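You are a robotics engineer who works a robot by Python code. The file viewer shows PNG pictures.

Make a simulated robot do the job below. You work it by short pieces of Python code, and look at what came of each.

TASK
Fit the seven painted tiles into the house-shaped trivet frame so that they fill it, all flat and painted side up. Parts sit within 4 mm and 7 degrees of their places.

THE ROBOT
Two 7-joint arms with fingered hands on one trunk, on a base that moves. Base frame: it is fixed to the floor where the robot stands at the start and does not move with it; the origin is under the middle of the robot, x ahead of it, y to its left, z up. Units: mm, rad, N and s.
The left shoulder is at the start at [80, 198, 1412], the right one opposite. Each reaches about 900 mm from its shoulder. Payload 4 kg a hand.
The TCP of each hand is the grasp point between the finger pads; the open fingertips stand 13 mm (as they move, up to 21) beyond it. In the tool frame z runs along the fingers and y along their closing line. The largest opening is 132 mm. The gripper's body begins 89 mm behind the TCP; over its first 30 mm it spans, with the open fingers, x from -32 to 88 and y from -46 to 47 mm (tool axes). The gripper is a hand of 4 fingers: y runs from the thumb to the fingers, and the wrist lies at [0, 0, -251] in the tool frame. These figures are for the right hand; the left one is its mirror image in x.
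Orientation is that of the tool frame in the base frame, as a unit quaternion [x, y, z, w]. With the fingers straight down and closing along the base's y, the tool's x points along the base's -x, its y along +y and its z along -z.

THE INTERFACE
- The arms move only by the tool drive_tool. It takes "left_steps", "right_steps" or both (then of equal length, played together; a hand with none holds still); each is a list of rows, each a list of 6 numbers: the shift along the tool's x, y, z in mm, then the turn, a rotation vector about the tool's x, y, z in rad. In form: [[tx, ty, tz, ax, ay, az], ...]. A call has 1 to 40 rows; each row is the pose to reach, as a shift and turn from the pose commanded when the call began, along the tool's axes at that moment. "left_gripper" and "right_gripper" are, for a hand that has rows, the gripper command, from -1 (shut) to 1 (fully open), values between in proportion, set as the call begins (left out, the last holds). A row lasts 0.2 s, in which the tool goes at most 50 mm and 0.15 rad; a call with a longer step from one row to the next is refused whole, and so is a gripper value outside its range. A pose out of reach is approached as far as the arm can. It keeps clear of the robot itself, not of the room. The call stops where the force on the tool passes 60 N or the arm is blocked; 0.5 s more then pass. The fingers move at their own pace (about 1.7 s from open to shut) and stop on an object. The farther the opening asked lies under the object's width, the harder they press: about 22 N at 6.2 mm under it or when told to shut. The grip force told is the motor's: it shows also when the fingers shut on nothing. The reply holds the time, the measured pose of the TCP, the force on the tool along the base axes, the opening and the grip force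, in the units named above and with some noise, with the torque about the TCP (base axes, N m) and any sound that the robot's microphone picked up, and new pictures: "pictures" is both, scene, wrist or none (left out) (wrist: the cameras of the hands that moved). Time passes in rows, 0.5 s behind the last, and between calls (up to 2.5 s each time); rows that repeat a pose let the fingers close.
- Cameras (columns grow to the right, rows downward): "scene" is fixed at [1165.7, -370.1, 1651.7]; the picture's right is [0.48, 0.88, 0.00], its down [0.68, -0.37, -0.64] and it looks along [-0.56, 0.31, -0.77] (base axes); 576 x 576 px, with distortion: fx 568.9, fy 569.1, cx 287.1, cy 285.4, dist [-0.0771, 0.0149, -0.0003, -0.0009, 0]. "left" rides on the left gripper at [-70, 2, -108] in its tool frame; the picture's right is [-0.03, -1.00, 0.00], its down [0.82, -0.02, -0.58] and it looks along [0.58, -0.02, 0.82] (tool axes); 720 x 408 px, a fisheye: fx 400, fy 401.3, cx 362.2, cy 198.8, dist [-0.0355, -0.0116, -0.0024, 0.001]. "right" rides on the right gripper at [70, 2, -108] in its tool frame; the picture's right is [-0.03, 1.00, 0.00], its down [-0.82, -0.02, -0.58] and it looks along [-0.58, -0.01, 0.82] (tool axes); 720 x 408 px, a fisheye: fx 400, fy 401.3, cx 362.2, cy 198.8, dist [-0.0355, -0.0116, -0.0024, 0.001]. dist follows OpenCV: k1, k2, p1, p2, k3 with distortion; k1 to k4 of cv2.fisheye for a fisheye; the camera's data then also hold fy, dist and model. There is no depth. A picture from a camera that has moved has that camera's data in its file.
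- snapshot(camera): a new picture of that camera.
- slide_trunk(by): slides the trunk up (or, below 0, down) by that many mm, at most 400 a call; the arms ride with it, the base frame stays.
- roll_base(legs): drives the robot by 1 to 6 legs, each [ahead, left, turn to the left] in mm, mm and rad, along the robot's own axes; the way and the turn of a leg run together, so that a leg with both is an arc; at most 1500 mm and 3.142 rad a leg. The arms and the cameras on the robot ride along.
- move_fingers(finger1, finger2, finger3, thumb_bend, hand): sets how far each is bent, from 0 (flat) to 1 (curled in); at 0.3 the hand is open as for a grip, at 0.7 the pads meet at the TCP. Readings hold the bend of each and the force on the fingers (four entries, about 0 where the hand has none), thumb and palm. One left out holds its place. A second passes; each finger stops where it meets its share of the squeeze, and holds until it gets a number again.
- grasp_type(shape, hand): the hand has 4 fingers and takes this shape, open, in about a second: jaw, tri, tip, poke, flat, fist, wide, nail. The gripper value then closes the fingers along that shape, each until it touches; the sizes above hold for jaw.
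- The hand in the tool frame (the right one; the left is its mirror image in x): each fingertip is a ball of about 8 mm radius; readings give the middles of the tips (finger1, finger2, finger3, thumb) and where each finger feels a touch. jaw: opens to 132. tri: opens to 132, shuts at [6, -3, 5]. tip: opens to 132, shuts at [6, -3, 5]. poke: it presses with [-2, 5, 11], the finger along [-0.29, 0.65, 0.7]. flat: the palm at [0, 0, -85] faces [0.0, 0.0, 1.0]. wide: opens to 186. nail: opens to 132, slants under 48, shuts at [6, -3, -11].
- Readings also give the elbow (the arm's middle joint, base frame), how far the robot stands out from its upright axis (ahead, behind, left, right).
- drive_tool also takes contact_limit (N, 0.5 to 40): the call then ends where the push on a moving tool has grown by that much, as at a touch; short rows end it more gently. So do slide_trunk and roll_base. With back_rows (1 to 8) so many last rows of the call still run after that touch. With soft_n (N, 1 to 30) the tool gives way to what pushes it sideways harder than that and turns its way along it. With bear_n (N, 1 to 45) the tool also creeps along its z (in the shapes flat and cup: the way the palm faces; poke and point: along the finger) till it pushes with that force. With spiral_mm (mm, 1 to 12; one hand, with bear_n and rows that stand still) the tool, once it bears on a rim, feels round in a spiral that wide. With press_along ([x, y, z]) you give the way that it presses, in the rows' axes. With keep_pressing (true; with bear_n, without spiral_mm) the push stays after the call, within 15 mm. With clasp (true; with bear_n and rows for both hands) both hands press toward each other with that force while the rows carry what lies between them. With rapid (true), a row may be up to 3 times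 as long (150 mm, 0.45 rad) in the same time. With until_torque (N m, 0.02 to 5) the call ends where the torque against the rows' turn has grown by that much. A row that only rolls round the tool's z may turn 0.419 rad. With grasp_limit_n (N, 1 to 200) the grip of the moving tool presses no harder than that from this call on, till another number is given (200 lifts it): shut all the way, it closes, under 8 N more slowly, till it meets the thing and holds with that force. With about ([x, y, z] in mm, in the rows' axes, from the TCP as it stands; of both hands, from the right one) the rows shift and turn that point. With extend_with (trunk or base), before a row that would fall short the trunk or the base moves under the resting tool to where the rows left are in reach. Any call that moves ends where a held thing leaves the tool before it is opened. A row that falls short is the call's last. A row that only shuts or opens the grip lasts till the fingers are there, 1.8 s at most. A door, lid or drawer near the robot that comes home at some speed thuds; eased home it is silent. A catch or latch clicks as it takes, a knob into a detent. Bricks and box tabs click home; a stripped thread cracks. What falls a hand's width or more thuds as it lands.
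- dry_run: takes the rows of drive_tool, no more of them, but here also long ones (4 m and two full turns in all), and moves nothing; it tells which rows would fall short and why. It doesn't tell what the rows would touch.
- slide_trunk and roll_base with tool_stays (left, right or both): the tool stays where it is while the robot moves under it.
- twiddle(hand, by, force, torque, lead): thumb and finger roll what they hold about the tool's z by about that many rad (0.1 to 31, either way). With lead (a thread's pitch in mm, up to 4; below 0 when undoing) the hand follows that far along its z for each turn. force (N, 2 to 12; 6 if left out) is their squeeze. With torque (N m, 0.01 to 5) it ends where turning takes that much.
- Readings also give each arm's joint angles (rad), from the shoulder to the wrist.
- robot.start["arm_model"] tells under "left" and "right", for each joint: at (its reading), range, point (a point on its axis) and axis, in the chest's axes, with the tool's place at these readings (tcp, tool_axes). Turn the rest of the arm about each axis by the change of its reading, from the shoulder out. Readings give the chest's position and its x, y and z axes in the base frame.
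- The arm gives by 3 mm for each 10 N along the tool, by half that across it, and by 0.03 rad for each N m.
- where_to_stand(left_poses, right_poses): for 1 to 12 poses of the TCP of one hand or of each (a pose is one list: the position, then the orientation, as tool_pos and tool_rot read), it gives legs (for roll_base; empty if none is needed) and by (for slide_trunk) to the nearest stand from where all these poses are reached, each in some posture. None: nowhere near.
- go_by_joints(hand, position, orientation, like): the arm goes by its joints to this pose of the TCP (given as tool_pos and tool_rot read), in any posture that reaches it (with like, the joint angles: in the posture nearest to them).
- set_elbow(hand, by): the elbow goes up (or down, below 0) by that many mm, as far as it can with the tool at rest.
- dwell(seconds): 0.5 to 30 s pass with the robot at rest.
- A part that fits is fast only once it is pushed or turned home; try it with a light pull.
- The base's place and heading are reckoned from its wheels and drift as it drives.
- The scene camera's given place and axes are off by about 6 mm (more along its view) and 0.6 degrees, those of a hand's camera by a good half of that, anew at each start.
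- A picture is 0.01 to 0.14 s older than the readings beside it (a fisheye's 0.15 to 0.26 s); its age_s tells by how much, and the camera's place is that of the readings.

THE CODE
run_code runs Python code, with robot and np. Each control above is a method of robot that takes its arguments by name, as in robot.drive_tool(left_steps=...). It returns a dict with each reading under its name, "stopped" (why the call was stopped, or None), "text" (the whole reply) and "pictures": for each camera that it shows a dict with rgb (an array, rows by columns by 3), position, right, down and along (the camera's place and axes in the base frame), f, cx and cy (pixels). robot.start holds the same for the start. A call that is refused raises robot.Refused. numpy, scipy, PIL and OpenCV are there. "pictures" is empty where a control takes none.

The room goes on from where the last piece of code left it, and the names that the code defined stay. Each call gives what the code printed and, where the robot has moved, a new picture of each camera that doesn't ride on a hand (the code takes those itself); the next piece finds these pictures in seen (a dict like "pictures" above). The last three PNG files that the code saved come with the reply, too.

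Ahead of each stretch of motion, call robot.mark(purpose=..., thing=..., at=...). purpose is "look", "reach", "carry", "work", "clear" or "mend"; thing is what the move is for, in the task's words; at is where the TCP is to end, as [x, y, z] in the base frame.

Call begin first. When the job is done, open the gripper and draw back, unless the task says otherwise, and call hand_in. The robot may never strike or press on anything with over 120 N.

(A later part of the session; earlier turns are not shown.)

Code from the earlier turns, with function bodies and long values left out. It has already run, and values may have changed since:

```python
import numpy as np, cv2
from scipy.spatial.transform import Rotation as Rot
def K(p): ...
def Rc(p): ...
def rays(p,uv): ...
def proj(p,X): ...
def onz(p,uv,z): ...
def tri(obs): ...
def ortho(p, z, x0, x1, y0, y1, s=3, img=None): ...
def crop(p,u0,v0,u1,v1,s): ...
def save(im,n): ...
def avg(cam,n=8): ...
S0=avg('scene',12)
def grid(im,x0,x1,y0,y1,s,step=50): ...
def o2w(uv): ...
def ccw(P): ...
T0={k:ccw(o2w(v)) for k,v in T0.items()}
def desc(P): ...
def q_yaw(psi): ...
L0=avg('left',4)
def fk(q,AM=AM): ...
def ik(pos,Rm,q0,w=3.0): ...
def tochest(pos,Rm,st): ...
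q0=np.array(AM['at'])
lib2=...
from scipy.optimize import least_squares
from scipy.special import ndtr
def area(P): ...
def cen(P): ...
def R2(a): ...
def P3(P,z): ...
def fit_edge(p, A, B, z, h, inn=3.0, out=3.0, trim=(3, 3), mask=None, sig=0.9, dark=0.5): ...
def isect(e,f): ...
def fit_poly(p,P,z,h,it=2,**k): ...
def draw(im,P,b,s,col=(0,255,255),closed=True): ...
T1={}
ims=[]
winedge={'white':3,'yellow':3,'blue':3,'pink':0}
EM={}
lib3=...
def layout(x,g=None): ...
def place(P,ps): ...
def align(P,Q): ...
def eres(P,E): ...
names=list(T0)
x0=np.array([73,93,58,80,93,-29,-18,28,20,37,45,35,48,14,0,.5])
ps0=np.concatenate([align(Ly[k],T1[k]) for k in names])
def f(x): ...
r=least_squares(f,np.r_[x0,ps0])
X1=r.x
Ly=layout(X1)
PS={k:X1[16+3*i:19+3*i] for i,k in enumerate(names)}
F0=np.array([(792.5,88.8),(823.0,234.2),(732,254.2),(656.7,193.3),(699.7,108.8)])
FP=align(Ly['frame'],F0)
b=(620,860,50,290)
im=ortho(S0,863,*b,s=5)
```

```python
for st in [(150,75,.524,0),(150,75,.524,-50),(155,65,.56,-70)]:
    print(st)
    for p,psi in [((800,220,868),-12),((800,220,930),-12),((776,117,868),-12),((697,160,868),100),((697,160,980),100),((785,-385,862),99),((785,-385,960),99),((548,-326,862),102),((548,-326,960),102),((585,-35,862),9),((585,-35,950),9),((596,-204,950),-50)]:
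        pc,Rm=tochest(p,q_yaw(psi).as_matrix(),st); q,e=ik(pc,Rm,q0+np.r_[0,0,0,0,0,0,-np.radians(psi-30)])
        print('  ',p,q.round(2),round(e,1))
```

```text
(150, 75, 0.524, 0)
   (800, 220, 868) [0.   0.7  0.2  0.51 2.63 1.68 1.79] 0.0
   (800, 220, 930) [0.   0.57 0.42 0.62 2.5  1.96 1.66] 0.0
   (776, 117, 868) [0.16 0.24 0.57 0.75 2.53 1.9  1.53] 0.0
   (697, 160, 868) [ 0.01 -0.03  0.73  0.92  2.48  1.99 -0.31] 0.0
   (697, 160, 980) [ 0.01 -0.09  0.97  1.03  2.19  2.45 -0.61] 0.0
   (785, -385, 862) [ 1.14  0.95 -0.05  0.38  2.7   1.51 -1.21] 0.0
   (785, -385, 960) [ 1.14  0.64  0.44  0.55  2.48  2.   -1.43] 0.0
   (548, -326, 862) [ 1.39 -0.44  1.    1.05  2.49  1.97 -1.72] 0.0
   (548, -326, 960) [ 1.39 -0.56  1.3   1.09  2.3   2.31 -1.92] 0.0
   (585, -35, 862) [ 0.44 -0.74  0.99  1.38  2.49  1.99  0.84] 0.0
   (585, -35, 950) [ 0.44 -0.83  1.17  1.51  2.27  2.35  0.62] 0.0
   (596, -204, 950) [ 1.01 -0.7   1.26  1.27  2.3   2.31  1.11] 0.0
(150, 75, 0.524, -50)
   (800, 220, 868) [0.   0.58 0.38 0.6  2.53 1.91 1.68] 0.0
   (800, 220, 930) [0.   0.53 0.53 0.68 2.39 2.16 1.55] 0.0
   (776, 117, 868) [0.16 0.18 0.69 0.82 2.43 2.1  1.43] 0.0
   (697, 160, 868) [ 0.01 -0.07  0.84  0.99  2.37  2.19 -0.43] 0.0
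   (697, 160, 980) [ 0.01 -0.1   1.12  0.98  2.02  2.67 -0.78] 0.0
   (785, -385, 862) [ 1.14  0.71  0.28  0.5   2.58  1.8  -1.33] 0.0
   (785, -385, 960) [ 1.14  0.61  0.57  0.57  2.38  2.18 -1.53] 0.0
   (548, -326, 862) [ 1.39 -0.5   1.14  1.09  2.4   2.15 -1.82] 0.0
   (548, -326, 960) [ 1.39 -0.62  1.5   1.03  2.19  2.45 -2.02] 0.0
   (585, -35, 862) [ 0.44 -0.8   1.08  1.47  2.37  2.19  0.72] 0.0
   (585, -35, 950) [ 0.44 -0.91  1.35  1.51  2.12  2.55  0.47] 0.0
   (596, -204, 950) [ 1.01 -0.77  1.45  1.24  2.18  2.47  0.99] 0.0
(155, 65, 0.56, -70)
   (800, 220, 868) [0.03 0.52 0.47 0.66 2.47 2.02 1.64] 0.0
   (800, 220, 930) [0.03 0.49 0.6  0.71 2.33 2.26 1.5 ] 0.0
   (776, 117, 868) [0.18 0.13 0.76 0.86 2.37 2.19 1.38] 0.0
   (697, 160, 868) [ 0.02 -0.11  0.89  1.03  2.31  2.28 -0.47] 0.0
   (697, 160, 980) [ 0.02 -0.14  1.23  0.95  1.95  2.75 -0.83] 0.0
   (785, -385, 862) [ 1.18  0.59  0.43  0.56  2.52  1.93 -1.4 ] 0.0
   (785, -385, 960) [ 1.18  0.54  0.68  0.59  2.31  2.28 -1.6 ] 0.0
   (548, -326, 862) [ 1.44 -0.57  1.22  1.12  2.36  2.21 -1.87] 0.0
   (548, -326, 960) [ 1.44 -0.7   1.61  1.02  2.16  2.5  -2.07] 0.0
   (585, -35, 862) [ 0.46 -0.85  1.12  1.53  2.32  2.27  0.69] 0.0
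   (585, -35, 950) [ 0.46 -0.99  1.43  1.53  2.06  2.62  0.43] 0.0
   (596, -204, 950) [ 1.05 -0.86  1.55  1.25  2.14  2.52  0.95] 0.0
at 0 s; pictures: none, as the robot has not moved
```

```python
print(tri([(S0,np.array((505,820))/3),(L0,np.array((891,258))/2)]), tri([(S0,np.array((745,728))/3),(L0,np.array((665,253))/2)]))
X,_=tri([(S0,np.array((505,820))/3),(L0,np.array((891,258))/2)])
zb=X[2]
b=(-350,400,-400,400); im=grid(ortho(L0,zb,*b,s=1.2),*b,1.2)
save(im,'a.png')
out=np.array([(760,10),(700,12),(660,22),(625,50),(603,95),(597,130),(860,17),(900,30),(935,62),(962,100),(967,135)])/2
for z in (50,zb):
    Pb=onz(L0,out,z)[:,:2]; print(z,Pb.round(0).tolist(),[ (a,round((Pb@np.array([np.cos(np.radians(a)),-np.sin(np.radians(a))])).max())) for a in (5,15,25,35)])
```

```text
(array([ -35.74470324, -133.33079908,  293.84692158]), [np.float64(4.883574300963534), np.float64(4.88357430096345)]) (array([-36.79585365, 146.94579658, 293.66742661]), [np.float64(2.8555772540930664), np.float64(2.855577254093069)])
50 [[235.0, 34.0], [230.0, 117.0], [215.0, 173.0], [173.0, 222.0], [106.0, 255.0], [52.0, 265.0], [234.0, -106.0], [220.0, -165.0], [177.0, -221.0], [123.0, -269.0], [69.0, -284.0]] [(5, 242), (15, 255), (25, 269), (35, 275)]
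293.84692158223567 [[266.0, 46.0], [262.0, 111.0], [250.0, 154.0], [217.0, 193.0], [165.0, 219.0], [122.0, 227.0], [265.0, -64.0], [254.0, -111.0], [220.0, -155.0], [178.0, -192.0], [136.0, -204.0]] [(5, 269), (15, 274), (25, 277), (35, 271)]
at 0 s; pictures: a.png
```

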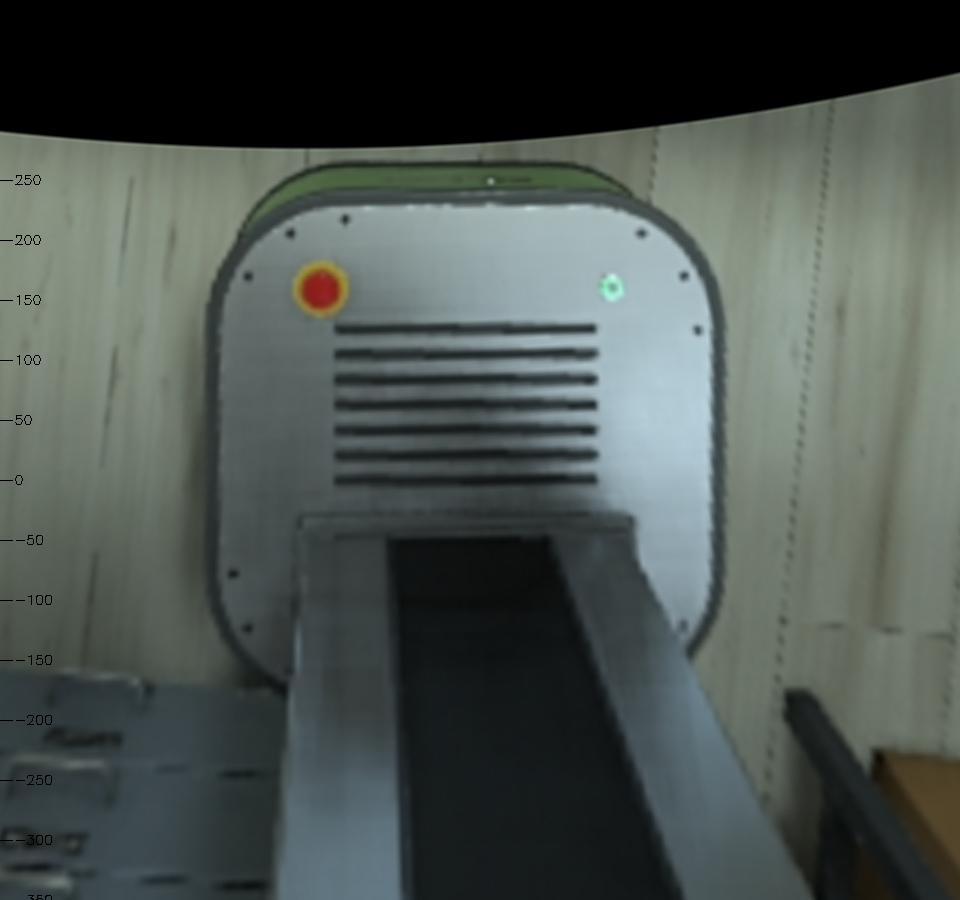

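```python
LOG=[]; VIEWS={}
def brief(r,h='right'):
    LOG.append(r)
    print('t',r.get('time'),'stop',r['stopped'],'pos',r[h+'_tool_pos'],'rot',r[h+'_tool_rot'],'F',r[h+'_contact_force'],'w',r[h+'_width'],'gf',r[h+'_gripper_force'])
    print('   tips',r[h+'_fingertips'],'bend',r[h+'_bend'],'ff',r[h+'_finger forces'],'q',r[h+'_joint angles'])
robot.mark(purpose='reach',thing='the tiles and the trivet frame',at=[537,119,996])
r=robot.roll_base(legs=[[165,24,0.524]]); brief(r); print(r['robot x, y, heading'],r['chest position'])
VIEWS['a']=(avg('right',6),r)
r=robot.slide_trunk(by=-50); brief(r)
r=robot.grasp_type(shape='tip',hand='right'); brief(r); print(r['text'])
VIEWS['b']=(avg('right',6),r)
save(crop(VIEWS['a'][0],0,0,720,408,2),'a.png'); save(crop(VIEWS['b'][0],0,0,720,408,2),'b.png')
```

```text
t 2.4 stop None pos [530.6, 118.9, 1046.1] rot [-0.261, 0.965, 0.0, -0.002] F [-0.7, 1.0, 0.0] w 131.8 gf 0.1
   tips [[18.1, 74.4, 4.9], [-17.5, 74.0, 5.2], [-18.7, -74.7, 4.5], [18.4, -74.3, 5.7]] bend [0.3, 0.3, 0.3, 0.3] ff [0.0, 0.0, 0.0, 0.0, 0.0, 0.0] q [-0.182, -0.88, 1.491, 1.443, 1.873, 2.833, 0.483]
[140.7, 62.5, 0.526] [147.6, 65.2, 1411.2]
t 3.6 stop None pos [529.5, 117.7, 996.0] rot [-0.261, 0.965, 0.001, -0.002] F [0.3, 0.5, 0.5] w 131.8 gf 0.0
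   tips [[18.1, 74.4, 4.9], [-17.5, 74.0, 5.2], [-18.7, -74.7, 4.5], [18.4, -74.3, 5.7]] bend [0.3, 0.3, 0.3, 0.3] ff [0.0, 0.1, 0.0, 0.0, 0.1, 0.1] q [-0.18, -0.869, 1.473, 1.45, 1.869, 2.838, 0.478]
t 4.5 stop None pos [529.8, 117.7, 995.8] rot [-0.261, 0.965, 0.001, -0.001] F [-0.6, 0.3, 0.6] w 131.8 gf 0.0
   tips [[18.1, 74.4, 4.9], [-17.5, 74.0, 5.2], [-18.7, -74.7, 4.5], [18.4, -74.3, 5.7]] bend [0.3, 0.3, 0.3, 0.3] ff [0.0, 0.0, 0.0, 0.0, 0.1, 0.0] q [-0.18, -0.867, 1.471, 1.45, 1.869, 2.838, 0.478]
time: 4.5
left_tool_pos: [366.7, 291.0, 1024.1]
left_tool_rot: [-0.261, 0.965, 0.001, 0.0]
left_contact_force: [0.0, 0.3, 0.8]
left_ft_torque: [-0.02, 0.0, -0.01]
left_width: 131.8
left_gripper_force: 0.0
left_shape: jaw
left_bend: [0.3, 0.3, 0.3, 0.3]
left_finger forces: [0.0, 0.1, 0.1, 0.0, 0.0, 0.1]
left_fingertips: [[-17.8, 73.9, 5.4], [18.4, 74.1, 5.0], [18.3, -74.4, 5.1], [-17.5, -74.5, 5.1]]
left_joint angles: [-0.461, -1.108, 1.642, 1.529, 1.841, 2.866, -2.41]
left_elbow: [78.5, 274.2, 1162.9]
right_tool_pos: [529.8, 117.7, 995.8]
right_tool_rot: [-0.261, 0.965, 0.001, -0.001]
right_contact_force: [-0.6, 0.3, 0.6]
right_ft_torque: [-0.01, -0.01, -0.04]
right_width: 131.8
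right_gripper_force: 0.0
right_shape: tip
right_bend: [0.3, 0.3, 0.3, 0.3]
right_finger forces: [0.0, 0.0, 0.0, 0.0, 0.1, 0.0]
right_fingertips: [[18.1, 74.4, 4.9], [-17.5, 74.0, 5.2], [-18.7, -74.7, 4.5], [18.4, -74.3, 5.7]]
right_joint angles: [-0.18, -0.867, 1.471, 1.45, 1.869, 2.838, 0.478]
right_elbow: [308.7, -68.3, 1136.5]
trunk travel left (down, up): [-771.0, 69.0]
robot x, y, heading: [140.6, 62.5, 0.526]
stands out: [419.0, 275.0, 340.0, 282.0]
chest position: [145.6, 63.0, 1363.5]
chest axes: [[0.8643, 0.503, -0.0007], [-0.503, 0.8643, 0.0], [0.0006, 0.0003, 1.0]]
at 4 s; pictures: scene, a.png, b.png
```

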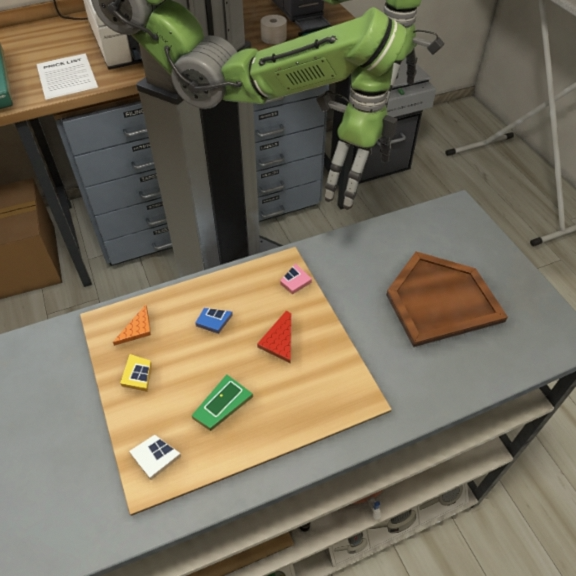

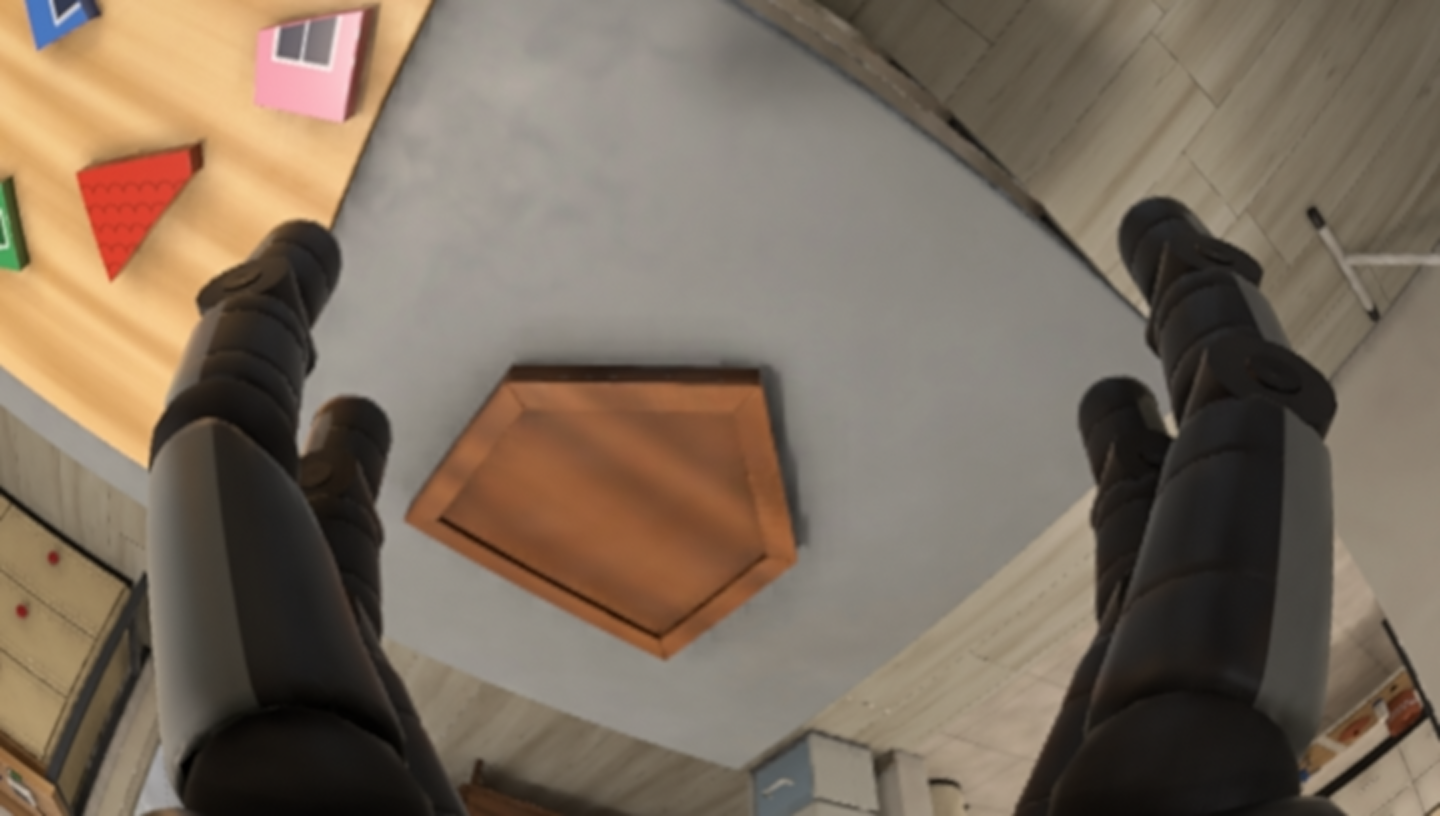

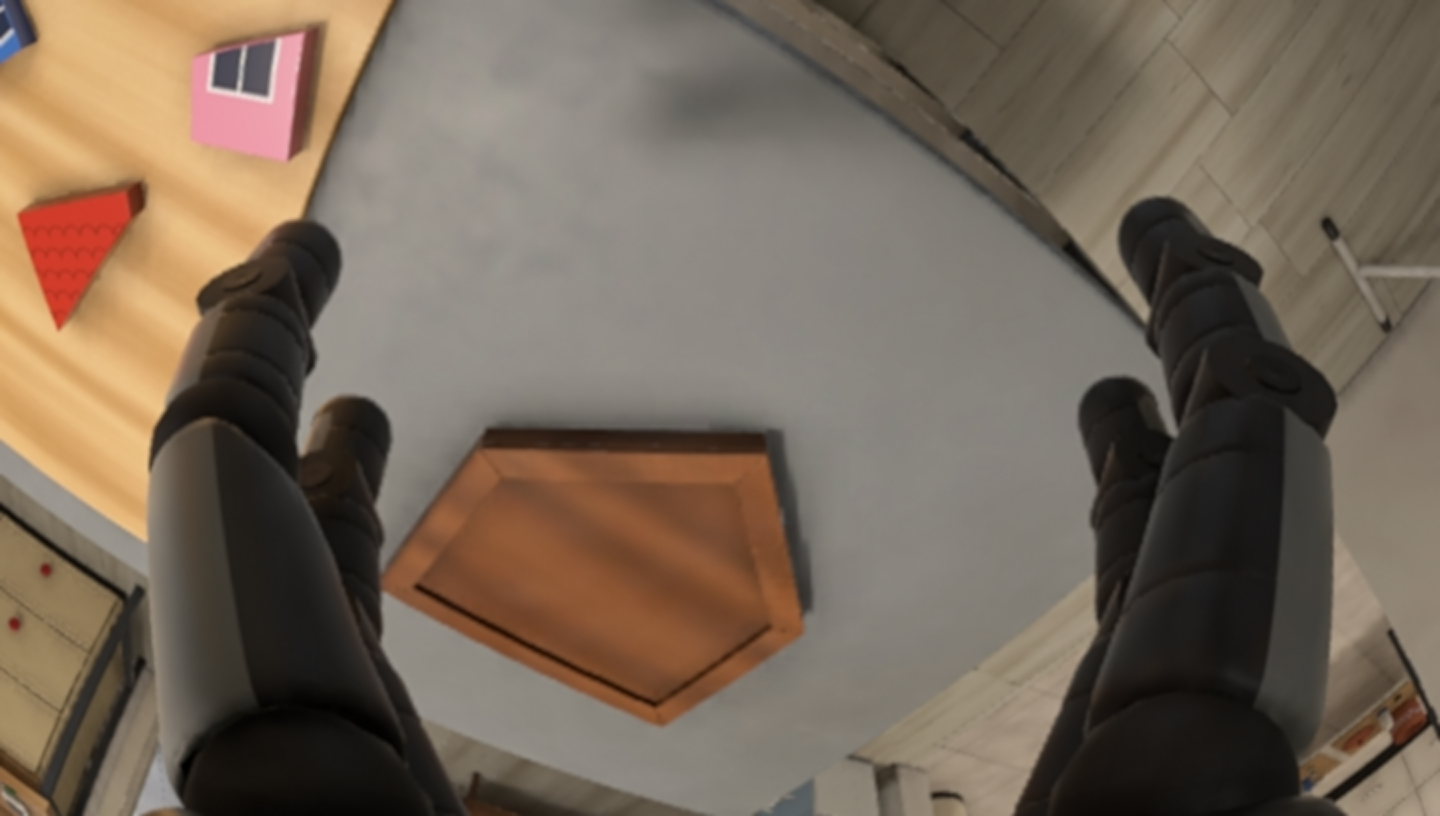

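```python
A_,B_=VIEWS['a'][0],VIEWS['b'][0]
print(A_['position'],B_['position'],A_['possd'])
pp={'pinkA':((364,10),(309,29)),'pinkB':((343,122),(286,161)),'pinkC':((255,103),(191,141)),'red':((111,281),(58,330)),'red2':((77,173),(19,214)),
 'fo1':((405,519),(381,587)),'fo2':((665,660),(662,726)),'fo3':((796,561),(805,630)),'fo4':((761,384),(768,454)),'fo5':((508,380),(481,447))}
for k,(a,b) in pp.items():
    a=np.array(a)/2-.25; b=np.array(b)/2-.25
    X,e=tri([(A_,a),(B_,b)]); print(k,X.round(1),np.round(e,2),onz(A_,a,863).round(1),onz(B_,b,863).round(1))
b=(520,870,-180,300); 
save(np.vstack([grid(ortho(A_,863,*b,s=2.5),*b,2.5),grid(ortho(B_,863,*b,s=2.5),*b,2.5)]),'a.png')
print(place(Ly['pink'],PS['pink']).round(1))
```

```text
[ 469.1   86.6 1154.2] [ 468.3   85.4 1104.6] [5.68434189e-14 1.42108547e-14 0.00000000e+00]
pinkA [560.2 -27.4 849.3] [0.93 0.93] [[556.8 -21.7 863. ]] [[554.6 -21.9 863. ]]
pinkB [602.3 -13.9 865.5] [0.8 0.8] [[603.9 -14.2 863. ]] [[603.2 -15.6 863. ]]
pinkC [607.5 -55.1 870.1] [0.5 0.5] [[611.4 -58.2 863. ]] [[611.4 -59.7 863. ]]
red [ 732.  -127.3  867.9] [0.53 0.53] [[ 736.8 -130.5  863. ]] [[ 737.1 -132.1  863. ]]
red2 [ 683.7 -164.   862.7] [0.32 0.32] [[ 683.7 -163.6  863. ]] [[ 683.2 -163.9  863. ]]
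fo1 [803.2  72.3 861.8] [0.41 0.41] [[801.8  71.9 863. ]] [[801.4  72.7 863. ]]
fo2 [846.2 250.5 856.8] [0.2 0.2] [[838.4 246.9 863. ]] [[836.6 246.5 863. ]]
fo3 [737.6 279.9 846.7] [0.74 0.74] [[723.8 269.1 863. ]] [[720.1 268.1 863. ]]
fo4 [641.1 200.  852. ] [0.29 0.29] [[635.  195.7 863. ]] [[633.4 195.3 863. ]]
fo5 [692.3  94.3 856.3] [0.7 0.7] [[687.3  94.8 863. ]] [[686.3  93.4 863. ]]
[[554.8 -17.2]
 [576.4 -63.3]
 [609.4 -55.2]
 [602.2  -9.8]]
at 4 s; pictures: a.png
```

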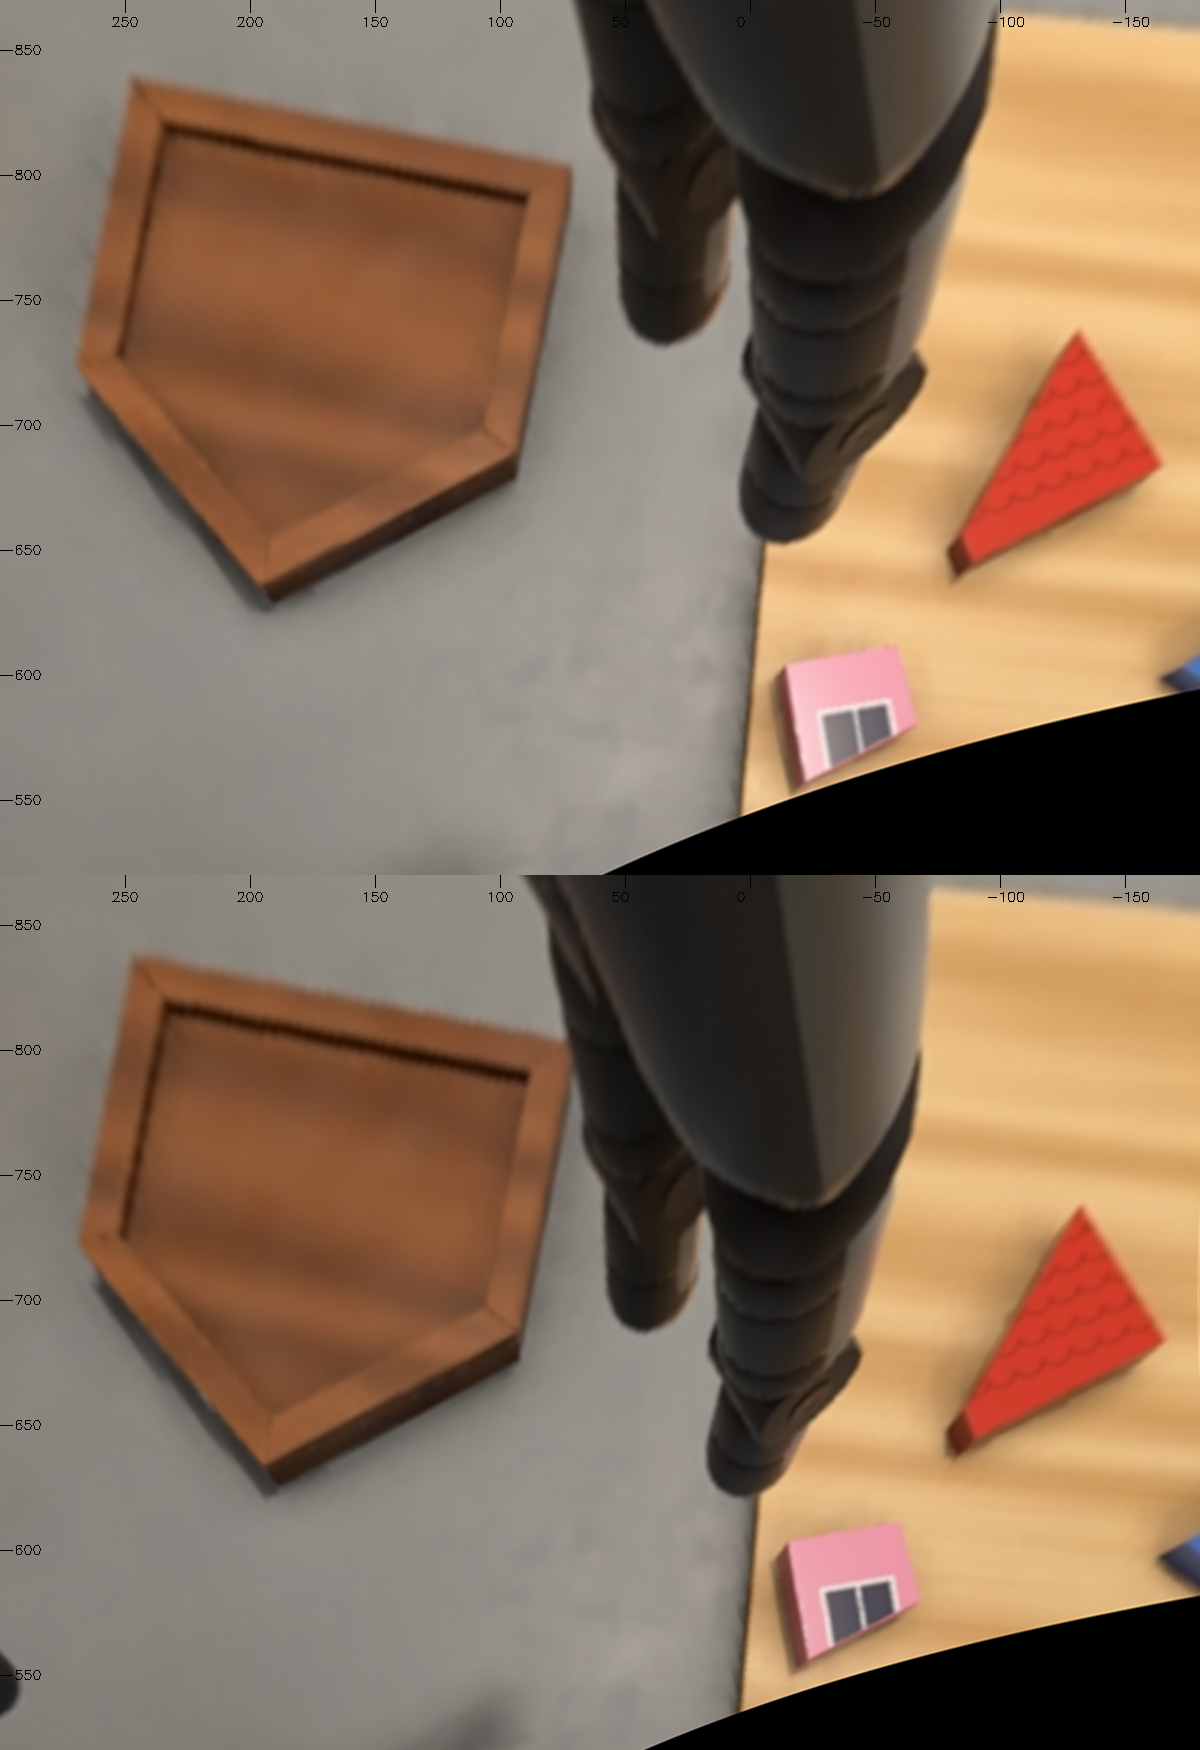

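```python
lib4=r'''
def q_yaw(psi): return (Rot.from_euler('z',psi,degrees=True)*Rot.from_quat([0,1,0,0]))
def yaw_of(R):
    y=R.as_matrix()[:,1]; return np.degrees(np.arctan2(y[1],y[0]))-90
def pose(r): return np.array(r['right_tool_pos'],float),Rot.from_quat(r['right_tool_rot'])
def gval(w): return float(np.clip(w/66-1,-1,1))
def ease(t): return t*t*(3-2*t)
def path_rows(p0,R0,pts,psi1,step=42,rstep=.13,nmin=1,rwin=(0,1),R1=None,smooth=True):
    # pts: control points of a Bezier curve from p0; the yaw turns on the way
    C=np.array([p0]+[np.array(p,float) for p in pts]); t=np.linspace(0,1,400)
    from scipy.special import comb
    n=len(C)-1; B=sum(comb(n,i)*((1-t)**(n-i)*t**i)[:,None]*C[i] for i in range(n+1))
    s=np.r_[0,np.cumsum(np.linalg.norm(np.diff(B,axis=0),axis=1))]; L=s[-1]
    y0=yaw_of(R0); y0=(y0+110)%360-110
    R1=q_yaw(psi1) if R1 is None else R1; dpsi=psi1-y0
    rest=(Rot.from_euler('z',dpsi,degrees=True)*R0).inv()*R1
    for N in range(nmin,41):
        u=np.arange(1,N+1)/N
        if smooth and N>2: u=.45*u+.55*ease(u)
        P=np.array([np.interp(u*L,s,B[:,i]) for i in range(3)]).T if L>1e-6 else np.tile(C[-1],(N,1))
        w=np.clip((u-rwin[0])/(rwin[1]-rwin[0]),0,1)
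        if np.linalg.norm(np.diff(np.r_[[p0],P],axis=0),axis=1).max()<=step and np.abs(np.diff(np.r_[0,w])*np.radians(dpsi)).max()<=rstep: break
    rows=[]
    for p,a in zip(P,w):
        R=Rot.from_euler('z',dpsi*a,degrees=True)*R0*Rot.from_rotvec(rest.as_rotvec()*a)
        rows.append([float(v) for v in np.r_[R0.inv().apply(p-p0),(R0.inv()*R).as_rotvec()]])
    return rows
'''
open('lib4.py','w').write(lib4); exec(lib4)
def go(pts,psi,grip=None,step=42,nmin=1,rwin=(0,1),R1=None,smooth=True,dry=False,**kw):
    p0,R0_=pose(LOG[-1]); rows=path_rows(p0,R0_,pts,psi,step=step,nmin=nmin,rwin=rwin,R1=R1,smooth=smooth)
    if dry: print(len(rows),robot.dry_run(right_steps=rows)['text']); return
    if grip is not None: kw['right_gripper']=grip
    r=robot.drive_tool(right_steps=rows,**kw); brief(r); return r
def look(name,n=6):
    v=avg('right',n); VIEWS[name]=(v,LOG[-1]); return v
tgt=np.array([586,-38,905.])-q_yaw(11.3).apply([12,0,0])
go([(560,20,990),tgt+[0,0,40],tgt],11.3,dry=True)
robot.mark(purpose='reach',thing='pink tile',at=tgt.round().tolist())
r=go([(560,20,990),tgt+[0,0,40],tgt],11.3,grip=gval(64))
v=look('pink_h'); save(crop(v,0,0,720,408,2),'a.png')
```

```text
7 right hand would fall short: row 3, 4, 5, 6, 7 (row 3: the arm would meet the robot's body; short by 3.0 mm and 0.0 rad; another posture of the arm reaches the last pose; with extend_with the robot looks for a place from which the rows are in reach)
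right fingertips at the last pose, as now bent (base frame): [[565.0, 33.0, 900.0], [600.0, 40.0, 900.0], [629.0, -105.0, 901.0], [593.0, -112.0, 900.0]]
t 5.8 stop None pos [557.4, 40.1, 980.3] rot [-0.196, 0.981, 0.002, 0.002] F [0.1, -1.1, 0.4] w 72.4 gf 7.9
   tips [[18.0, 41.3, 4.6], [-18.3, 41.2, 4.9], [-18.0, -40.4, 5.2], [17.5, -44.7, 4.9]] bend [0.5, 0.5, 0.5, 0.47] ff [0.0, 0.0, 0.0, 0.1, 0.0, 0.0] q [0.11, -0.906, 1.377, 1.567, 1.941, 2.759, 0.391]
at 6 s; pictures: scene, a.png
```

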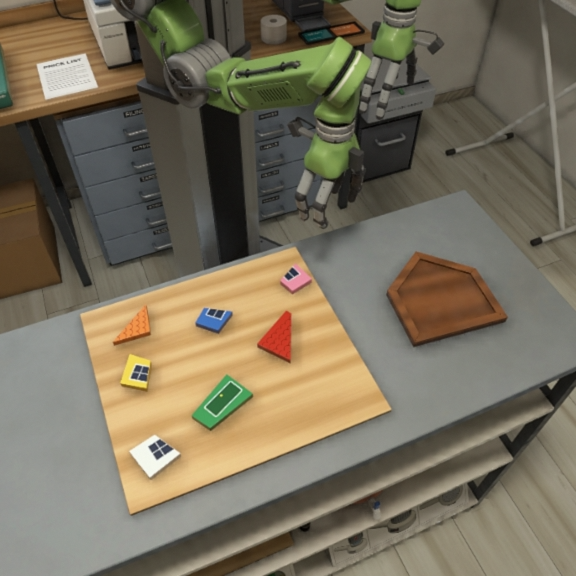

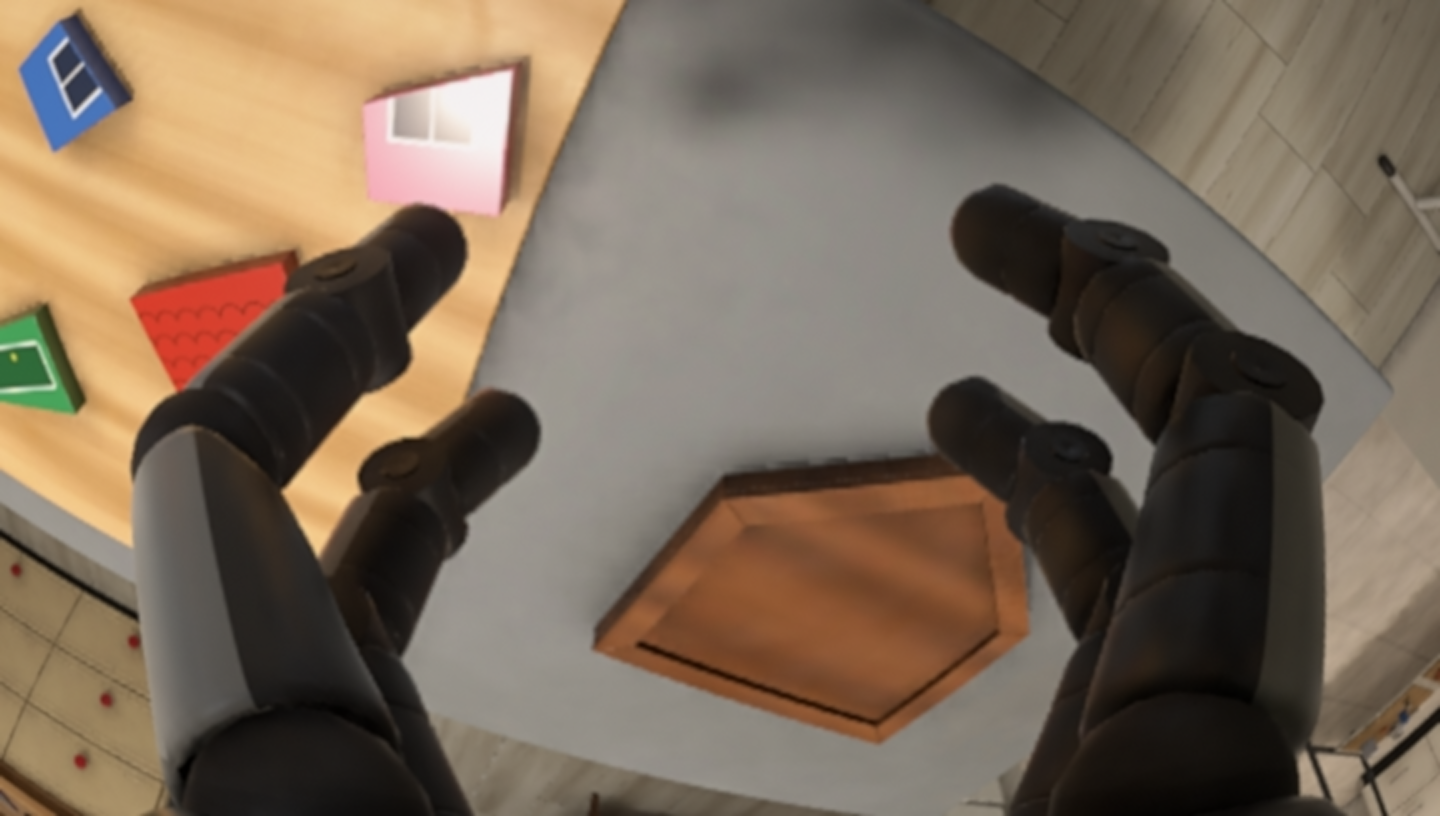

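```python
print(LOG[-1]['text'])
print(robot.dry_run(right_steps=[[0,0,0,0,0,0]])['text'])
def dry(p,psi):
    p0,R0_=pose(LOG[-1]); rows=[[float(v) for v in np.r_[R0_.inv().apply(np.array(a)-p0),(R0_.inv()*q_yaw(b)).as_rotvec()]] for a,b in zip(p,psi)]
    return robot.dry_run(right_steps=rows)['text'].split('\n')[0]
for p in [(598,-36,905),(598,-36,868),(598,-36,940),(620,-36,905),(640,-36,905),(660,-36,940),(606,-204,905),(606,-204,868),(548,-326,905),(548,-326,868)]:
    print(p,dry([(620,60,950),p],[20,11]))
```

```text
time: 5.8
left_tool_pos: [366.6, 290.9, 1024.1]
left_tool_rot: [-0.261, 0.965, 0.001, 0.0]
left_contact_force: [-1.1, -0.4, 0.0]
left_ft_torque: [-0.03, -0.02, 0.01]
left_width: 131.8
left_gripper_force: 0.0
left_shape: jaw
left_bend: [0.3, 0.3, 0.3, 0.3]
left_finger forces: [0.0, 0.1, 0.0, 0.0, 0.0, 0.0]
left_fingertips: [[-17.8, 73.9, 5.4], [18.4, 74.1, 5.0], [18.3, -74.4, 5.1], [-17.5, -74.5, 5.1]]
left_joint angles: [-0.461, -1.108, 1.642, 1.529, 1.841, 2.866, -2.41]
left_elbow: [78.5, 274.2, 1162.9]
right_tool_pos: [557.4, 40.1, 980.3]
right_tool_rot: [-0.196, 0.981, 0.002, 0.002]
right_contact_force: [0.1, -1.1, 0.4]
right_ft_torque: [-0.02, 0.05, 0.03]
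right_width: 72.4
right_gripper_force: 7.9
right_shape: tip
right_bend: [0.5, 0.5, 0.5, 0.47]
right_finger forces: [0.0, 0.0, 0.0, 0.1, 0.0, 0.0]
right_fingertips: [[18.0, 41.3, 4.6], [-18.3, 41.2, 4.9], [-18.0, -40.4, 5.2], [17.5, -44.7, 4.9]]
right_joint angles: [0.11, -0.906, 1.377, 1.567, 1.941, 2.759, 0.391]
right_elbow: [290.7, -76.1, 1126.8]
right hand out of reach, approached as far as the arm can: row 4 (row 4: the arm would meet the robot's body; short by 35.0 mm and 0.052 rad)
right joints allow a turn about the tool's z of: [2.618, 0.0]
trunk travel left (down, up): [-771.0, 69.0]
robot x, y, heading: [140.6, 62.5, 0.526]
stands out: [401.0, 275.0, 340.0, 300.0]
chest position: [145.4, 62.9, 1363.5]
chest axes: [[0.8643, 0.503, -0.0006], [-0.503, 0.8643, 0.0], [0.0005, 0.0003, 1.0]]
every row is in reach
right fingertips at the last pose, as now bent (base frame): [[525.0, 69.0, 976.0], [558.0, 83.0, 976.0], [589.0, 7.0, 976.0], [557.0, -9.0, 976.0]]
(598, -36, 905) every row is in reach
(598, -36, 868) every row is in reach
(598, -36, 940) every row is in reach
(620, -36, 905) every row is in reach
(640, -36, 905) every row is in reach
(660, -36, 940) every row is in reach
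(606, -204, 905) every row is in reach
(606, -204, 868) every row is in reach
(548, -326, 905) every row is in reach
(548, -326, 868) every row is in reach
at 6 s; pictures: scene
```

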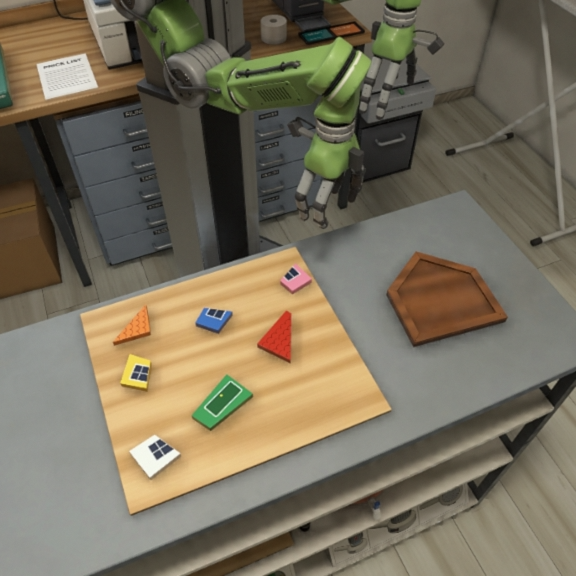

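```python
def go(pts,psi,grip=None,step=42,nmin=1,rwin=(0,1),R1=None,smooth=True,dry=False,**kw):
    p0,R0_=pose(LOG[-1]); rows=path_rows(p0,R0_,pts,psi,step=step,nmin=nmin,rwin=rwin,R1=R1,smooth=smooth)
    t=robot.dry_run(right_steps=rows)['text'].split('\n')[0]
    if dry: print(len(rows),t); return
    if not t.startswith('every row is in reach'): raise RuntimeError(t)
    if grip is not None: kw['right_gripper']=grip
    r=robot.drive_tool(right_steps=rows,**kw); brief(r); return r
def bend(w): return 0.7-w/330
def tcp_for(c,psi,z,x=18): return np.r_[c[0],c[1],z]-q_yaw(psi).apply([x,0,0])
tgt=tcp_for((586,-38),11.3,900)
robot.mark(purpose='reach',thing='pink tile',at=tgt.round().tolist())
r=go([(615,20,950),tgt],11.3,step=35)
r=robot.move_fingers(hand='right',finger2=0,finger3=0); brief(r)
v=look('pink_h2'); save(crop(v,0,0,720,408,2),'a.png')
```

```text
Traceback (most recent call last):
  File "code17", line 13, in <module>
    r=go([(615,20,950),tgt],11.3,step=35)
  File "code17", line 6, in go
    if not t.startswith('every row is in reach'): raise RuntimeError(t)
                                                  ^^^^^^^^^^^^^^^^^^^^^
RuntimeError: right hand would fall short: row 1, 2, 3, 4, 5 (row 1: the arm would meet the robot's body; short by 19.0 mm and 0.035 rad; another posture of the arm reaches the last pose; with extend_with the robot looks for a place from which the rows are in reach)
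at 6 s; pictures: scene
```

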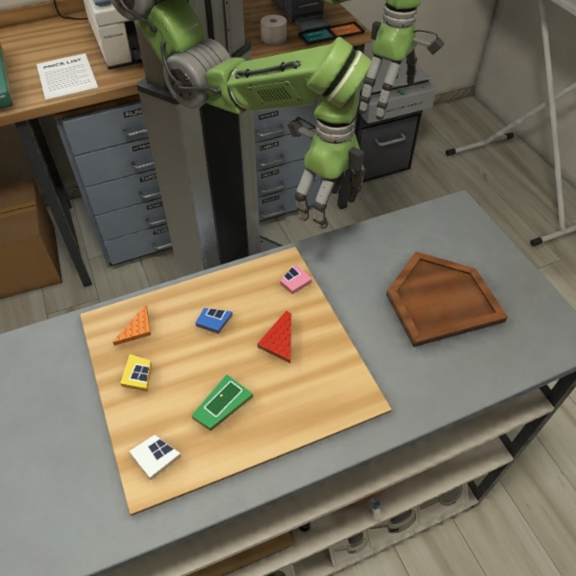

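```python
for pts in [[(620,60,950),tgt],[(640,60,950),tgt],[(610,70,960),(640,0,920),tgt],[(660,50,950),tgt],[(630,70,960),(660,-20,920),tgt]]:
    print(pts[:-1],end=' '); go(pts,11.3,step=35,dry=True)
for d in [(10,0,0),(0,10,0),(0,-10,0),(0,0,-10),(0,0,10),(10,-5,-5),(20,0,-10)]:
    print(d,dry([pose(LOG[-1])[0]+d],[22.6]))
```

```text
[(620, 60, 950)] 6 right hand would fall short: row 1, 2, 3, 4, 5, 6 (row 1: the arm would meet the robot's body; short by 16.0 mm and 0.017 rad; another posture of the arm reaches the last pose; with extend_with the robot looks for a place from which the rows are in reach)
[(640, 60, 950)] 6 right hand would fall short: row 1, 2, 3, 4, 5, 6 (row 1: the arm would meet the robot's body; short by 17.0 mm and 0.017 rad; another posture of the arm reaches the last pose; with extend_with the robot looks for a place from which the rows are in reach)
[(610, 70, 960), (640, 0, 920)] 6 right hand would fall short: row 2, 3, 4, 5, 6 (row 2: the arm would meet the robot's body; short by 27.0 mm and 0.035 rad; another posture of the arm reaches the last pose; with extend_with the robot looks for a place from which the rows are in reach)
[(660, 50, 950)] 6 right hand would fall short: row 1, 2, 3, 4, 5, 6 (row 1: the arm would meet the robot's body; short by 18.0 mm and 0.017 rad; another posture of the arm reaches the last pose; with extend_with the robot looks for a place from which the rows are in reach)
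[(630, 70, 960), (660, -20, 920)] 7 right hand would fall short: row 2, 3, 4, 5, 6, 7 (row 2: the arm would meet the robot's body; short by 24.0 mm and 0.035 rad; another posture of the arm reaches the last pose; with extend_with the robot looks for a place from which the rows are in reach)
(10, 0, 0) right hand would fall short: row 1 (row 1: the arm would meet the robot's body; short by 10.0 mm and 0.0 rad; the last pose is in reach with the trunk moved by 50.0 mm; with extend_with the robot looks for a place from which the rows are in reach)
(0, 10, 0) every row is in reach
(0, -10, 0) right hand would fall short: row 1 (row 1: the arm would meet the robot's body; short by 11.0 mm and 0.0 rad; the last pose is in reach with the trunk moved by 50.0 mm; with extend_with the robot looks for a place from which the rows are in reach)
(0, 0, -10) every row is in reach
(0, 0, 10) every row is in reach
(10, -5, -5) right hand would fall short: row 1 (row 1: the arm would meet the robot's body; short by 13.0 mm and 0.0 rad; the last pose is in reach with the trunk moved by 50.0 mm; with extend_with the robot looks for a place from which the rows are in reach)
(20, 0, -10) right hand would fall short: row 1 (row 1: the arm would meet the robot's body; short by 22.0 mm and 0.0 rad; the last pose is in reach with the trunk moved by 50.0 mm; with extend_with the robot looks for a place from which the rows are in reach)
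at 6 s; pictures: scene
```

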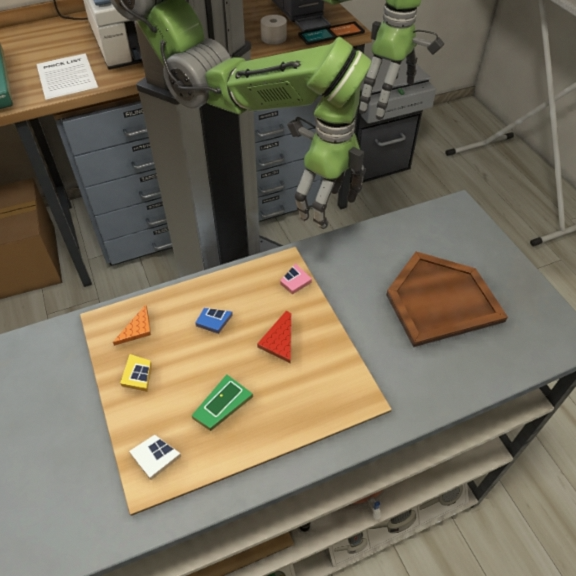

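```python
for pts in [[(620,90,950),(640,0,920),tgt],[(630,90,940),(660,-20,910),tgt],[(640,100,940),(680,-20,910),tgt],[(600,80,930),(650,20,900),tgt],[(570,55,920),(640,20,900),tgt],[(660,110,940),(700,-40,910),tgt]]:
    for st in (35,48):
        print(pts[:-1],st,end=' '); go(pts,11.3,step=st,dry=True)
```

```text
[(620, 90, 950), (640, 0, 920)] 35 6 every row is in reach
[(620, 90, 950), (640, 0, 920)] 48 5 every row is in reach
[(630, 90, 940), (660, -20, 910)] 35 7 every row is in reach
[(630, 90, 940), (660, -20, 910)] 48 5 every row is in reach
[(640, 100, 940), (680, -20, 910)] 35 8 every row is in reach
[(640, 100, 940), (680, -20, 910)] 48 6 every row is in reach
[(600, 80, 930), (650, 20, 900)] 35 6 every row is in reach
[(600, 80, 930), (650, 20, 900)] 48 5 every row is in reach
[(570, 55, 920), (640, 20, 900)] 35 6 every row is in reach
[(570, 55, 920), (640, 20, 900)] 48 4 every row is in reach
[(660, 110, 940), (700, -40, 910)] 35 9 every row is in reach
[(660, 110, 940), (700, -40, 910)] 48 6 every row is in reach
at 6 s; pictures: scene
```

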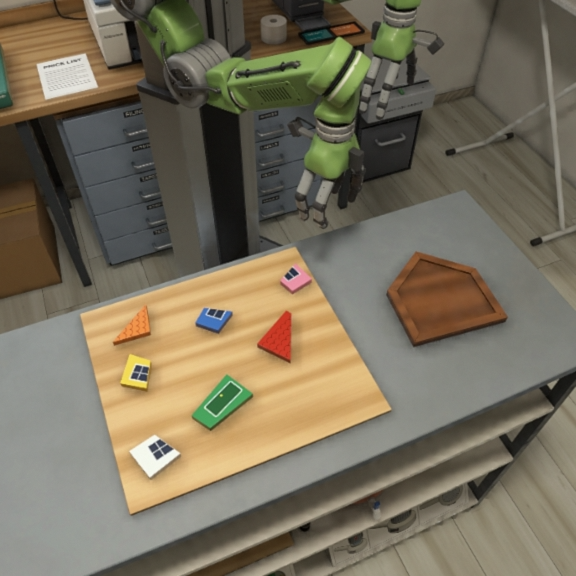

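```python
robot.mark(purpose='reach',thing='pink tile',at=tgt.round().tolist())
r=go([(600,80,930),(650,20,900),tgt],11.3,step=35)
print([l for l in r['text'].split('\n') if 'reach' in l or 'allow' in l])
r=robot.move_fingers(hand='right',finger2=0,finger3=0); brief(r)
v=look('pink_h2'); save(crop(v,0,0,720,408,2),'a.png')
```

```text
t 7.5 stop None pos [604.2, -36.0, 901.1] rot [-0.097, 0.995, 0.0, -0.003] F [0.0, -0.3, -0.8] w 63.7 gf 0.0
   tips [[18.1, 39.9, 4.9], [-17.9, 40.2, 5.0], [-18.3, -39.6, 5.0], [17.7, -40.0, 5.1]] bend [0.51, 0.51, 0.51, 0.51] ff [0.1, 0.1, 0.1, 0.0, 0.0, 0.0] q [0.424, -0.674, 1.059, 1.508, 2.208, 2.433, 0.545]
["right joints allow a turn about the tool's z of: [2.793, -0.349]"]
t 8.8 stop None pos [604.7, -35.7, 901.0] rot [-0.097, 0.995, -0.001, -0.003] F [-0.2, -0.3, 0.0] w 64.8 gf 0.1
   tips [[18.1, 39.9, 4.9], [-18.5, 81.9, -1.9], [-18.1, -81.2, -2.4], [17.7, -40.0, 5.1]] bend [0.51, 0.23, 0.24, 0.45] ff [0.0, 0.0, 0.1, 0.0, 0.0, 0.1] q [0.421, -0.674, 1.059, 1.504, 2.204, 2.435, 0.545]
at 9 s; pictures: scene, a.png
```

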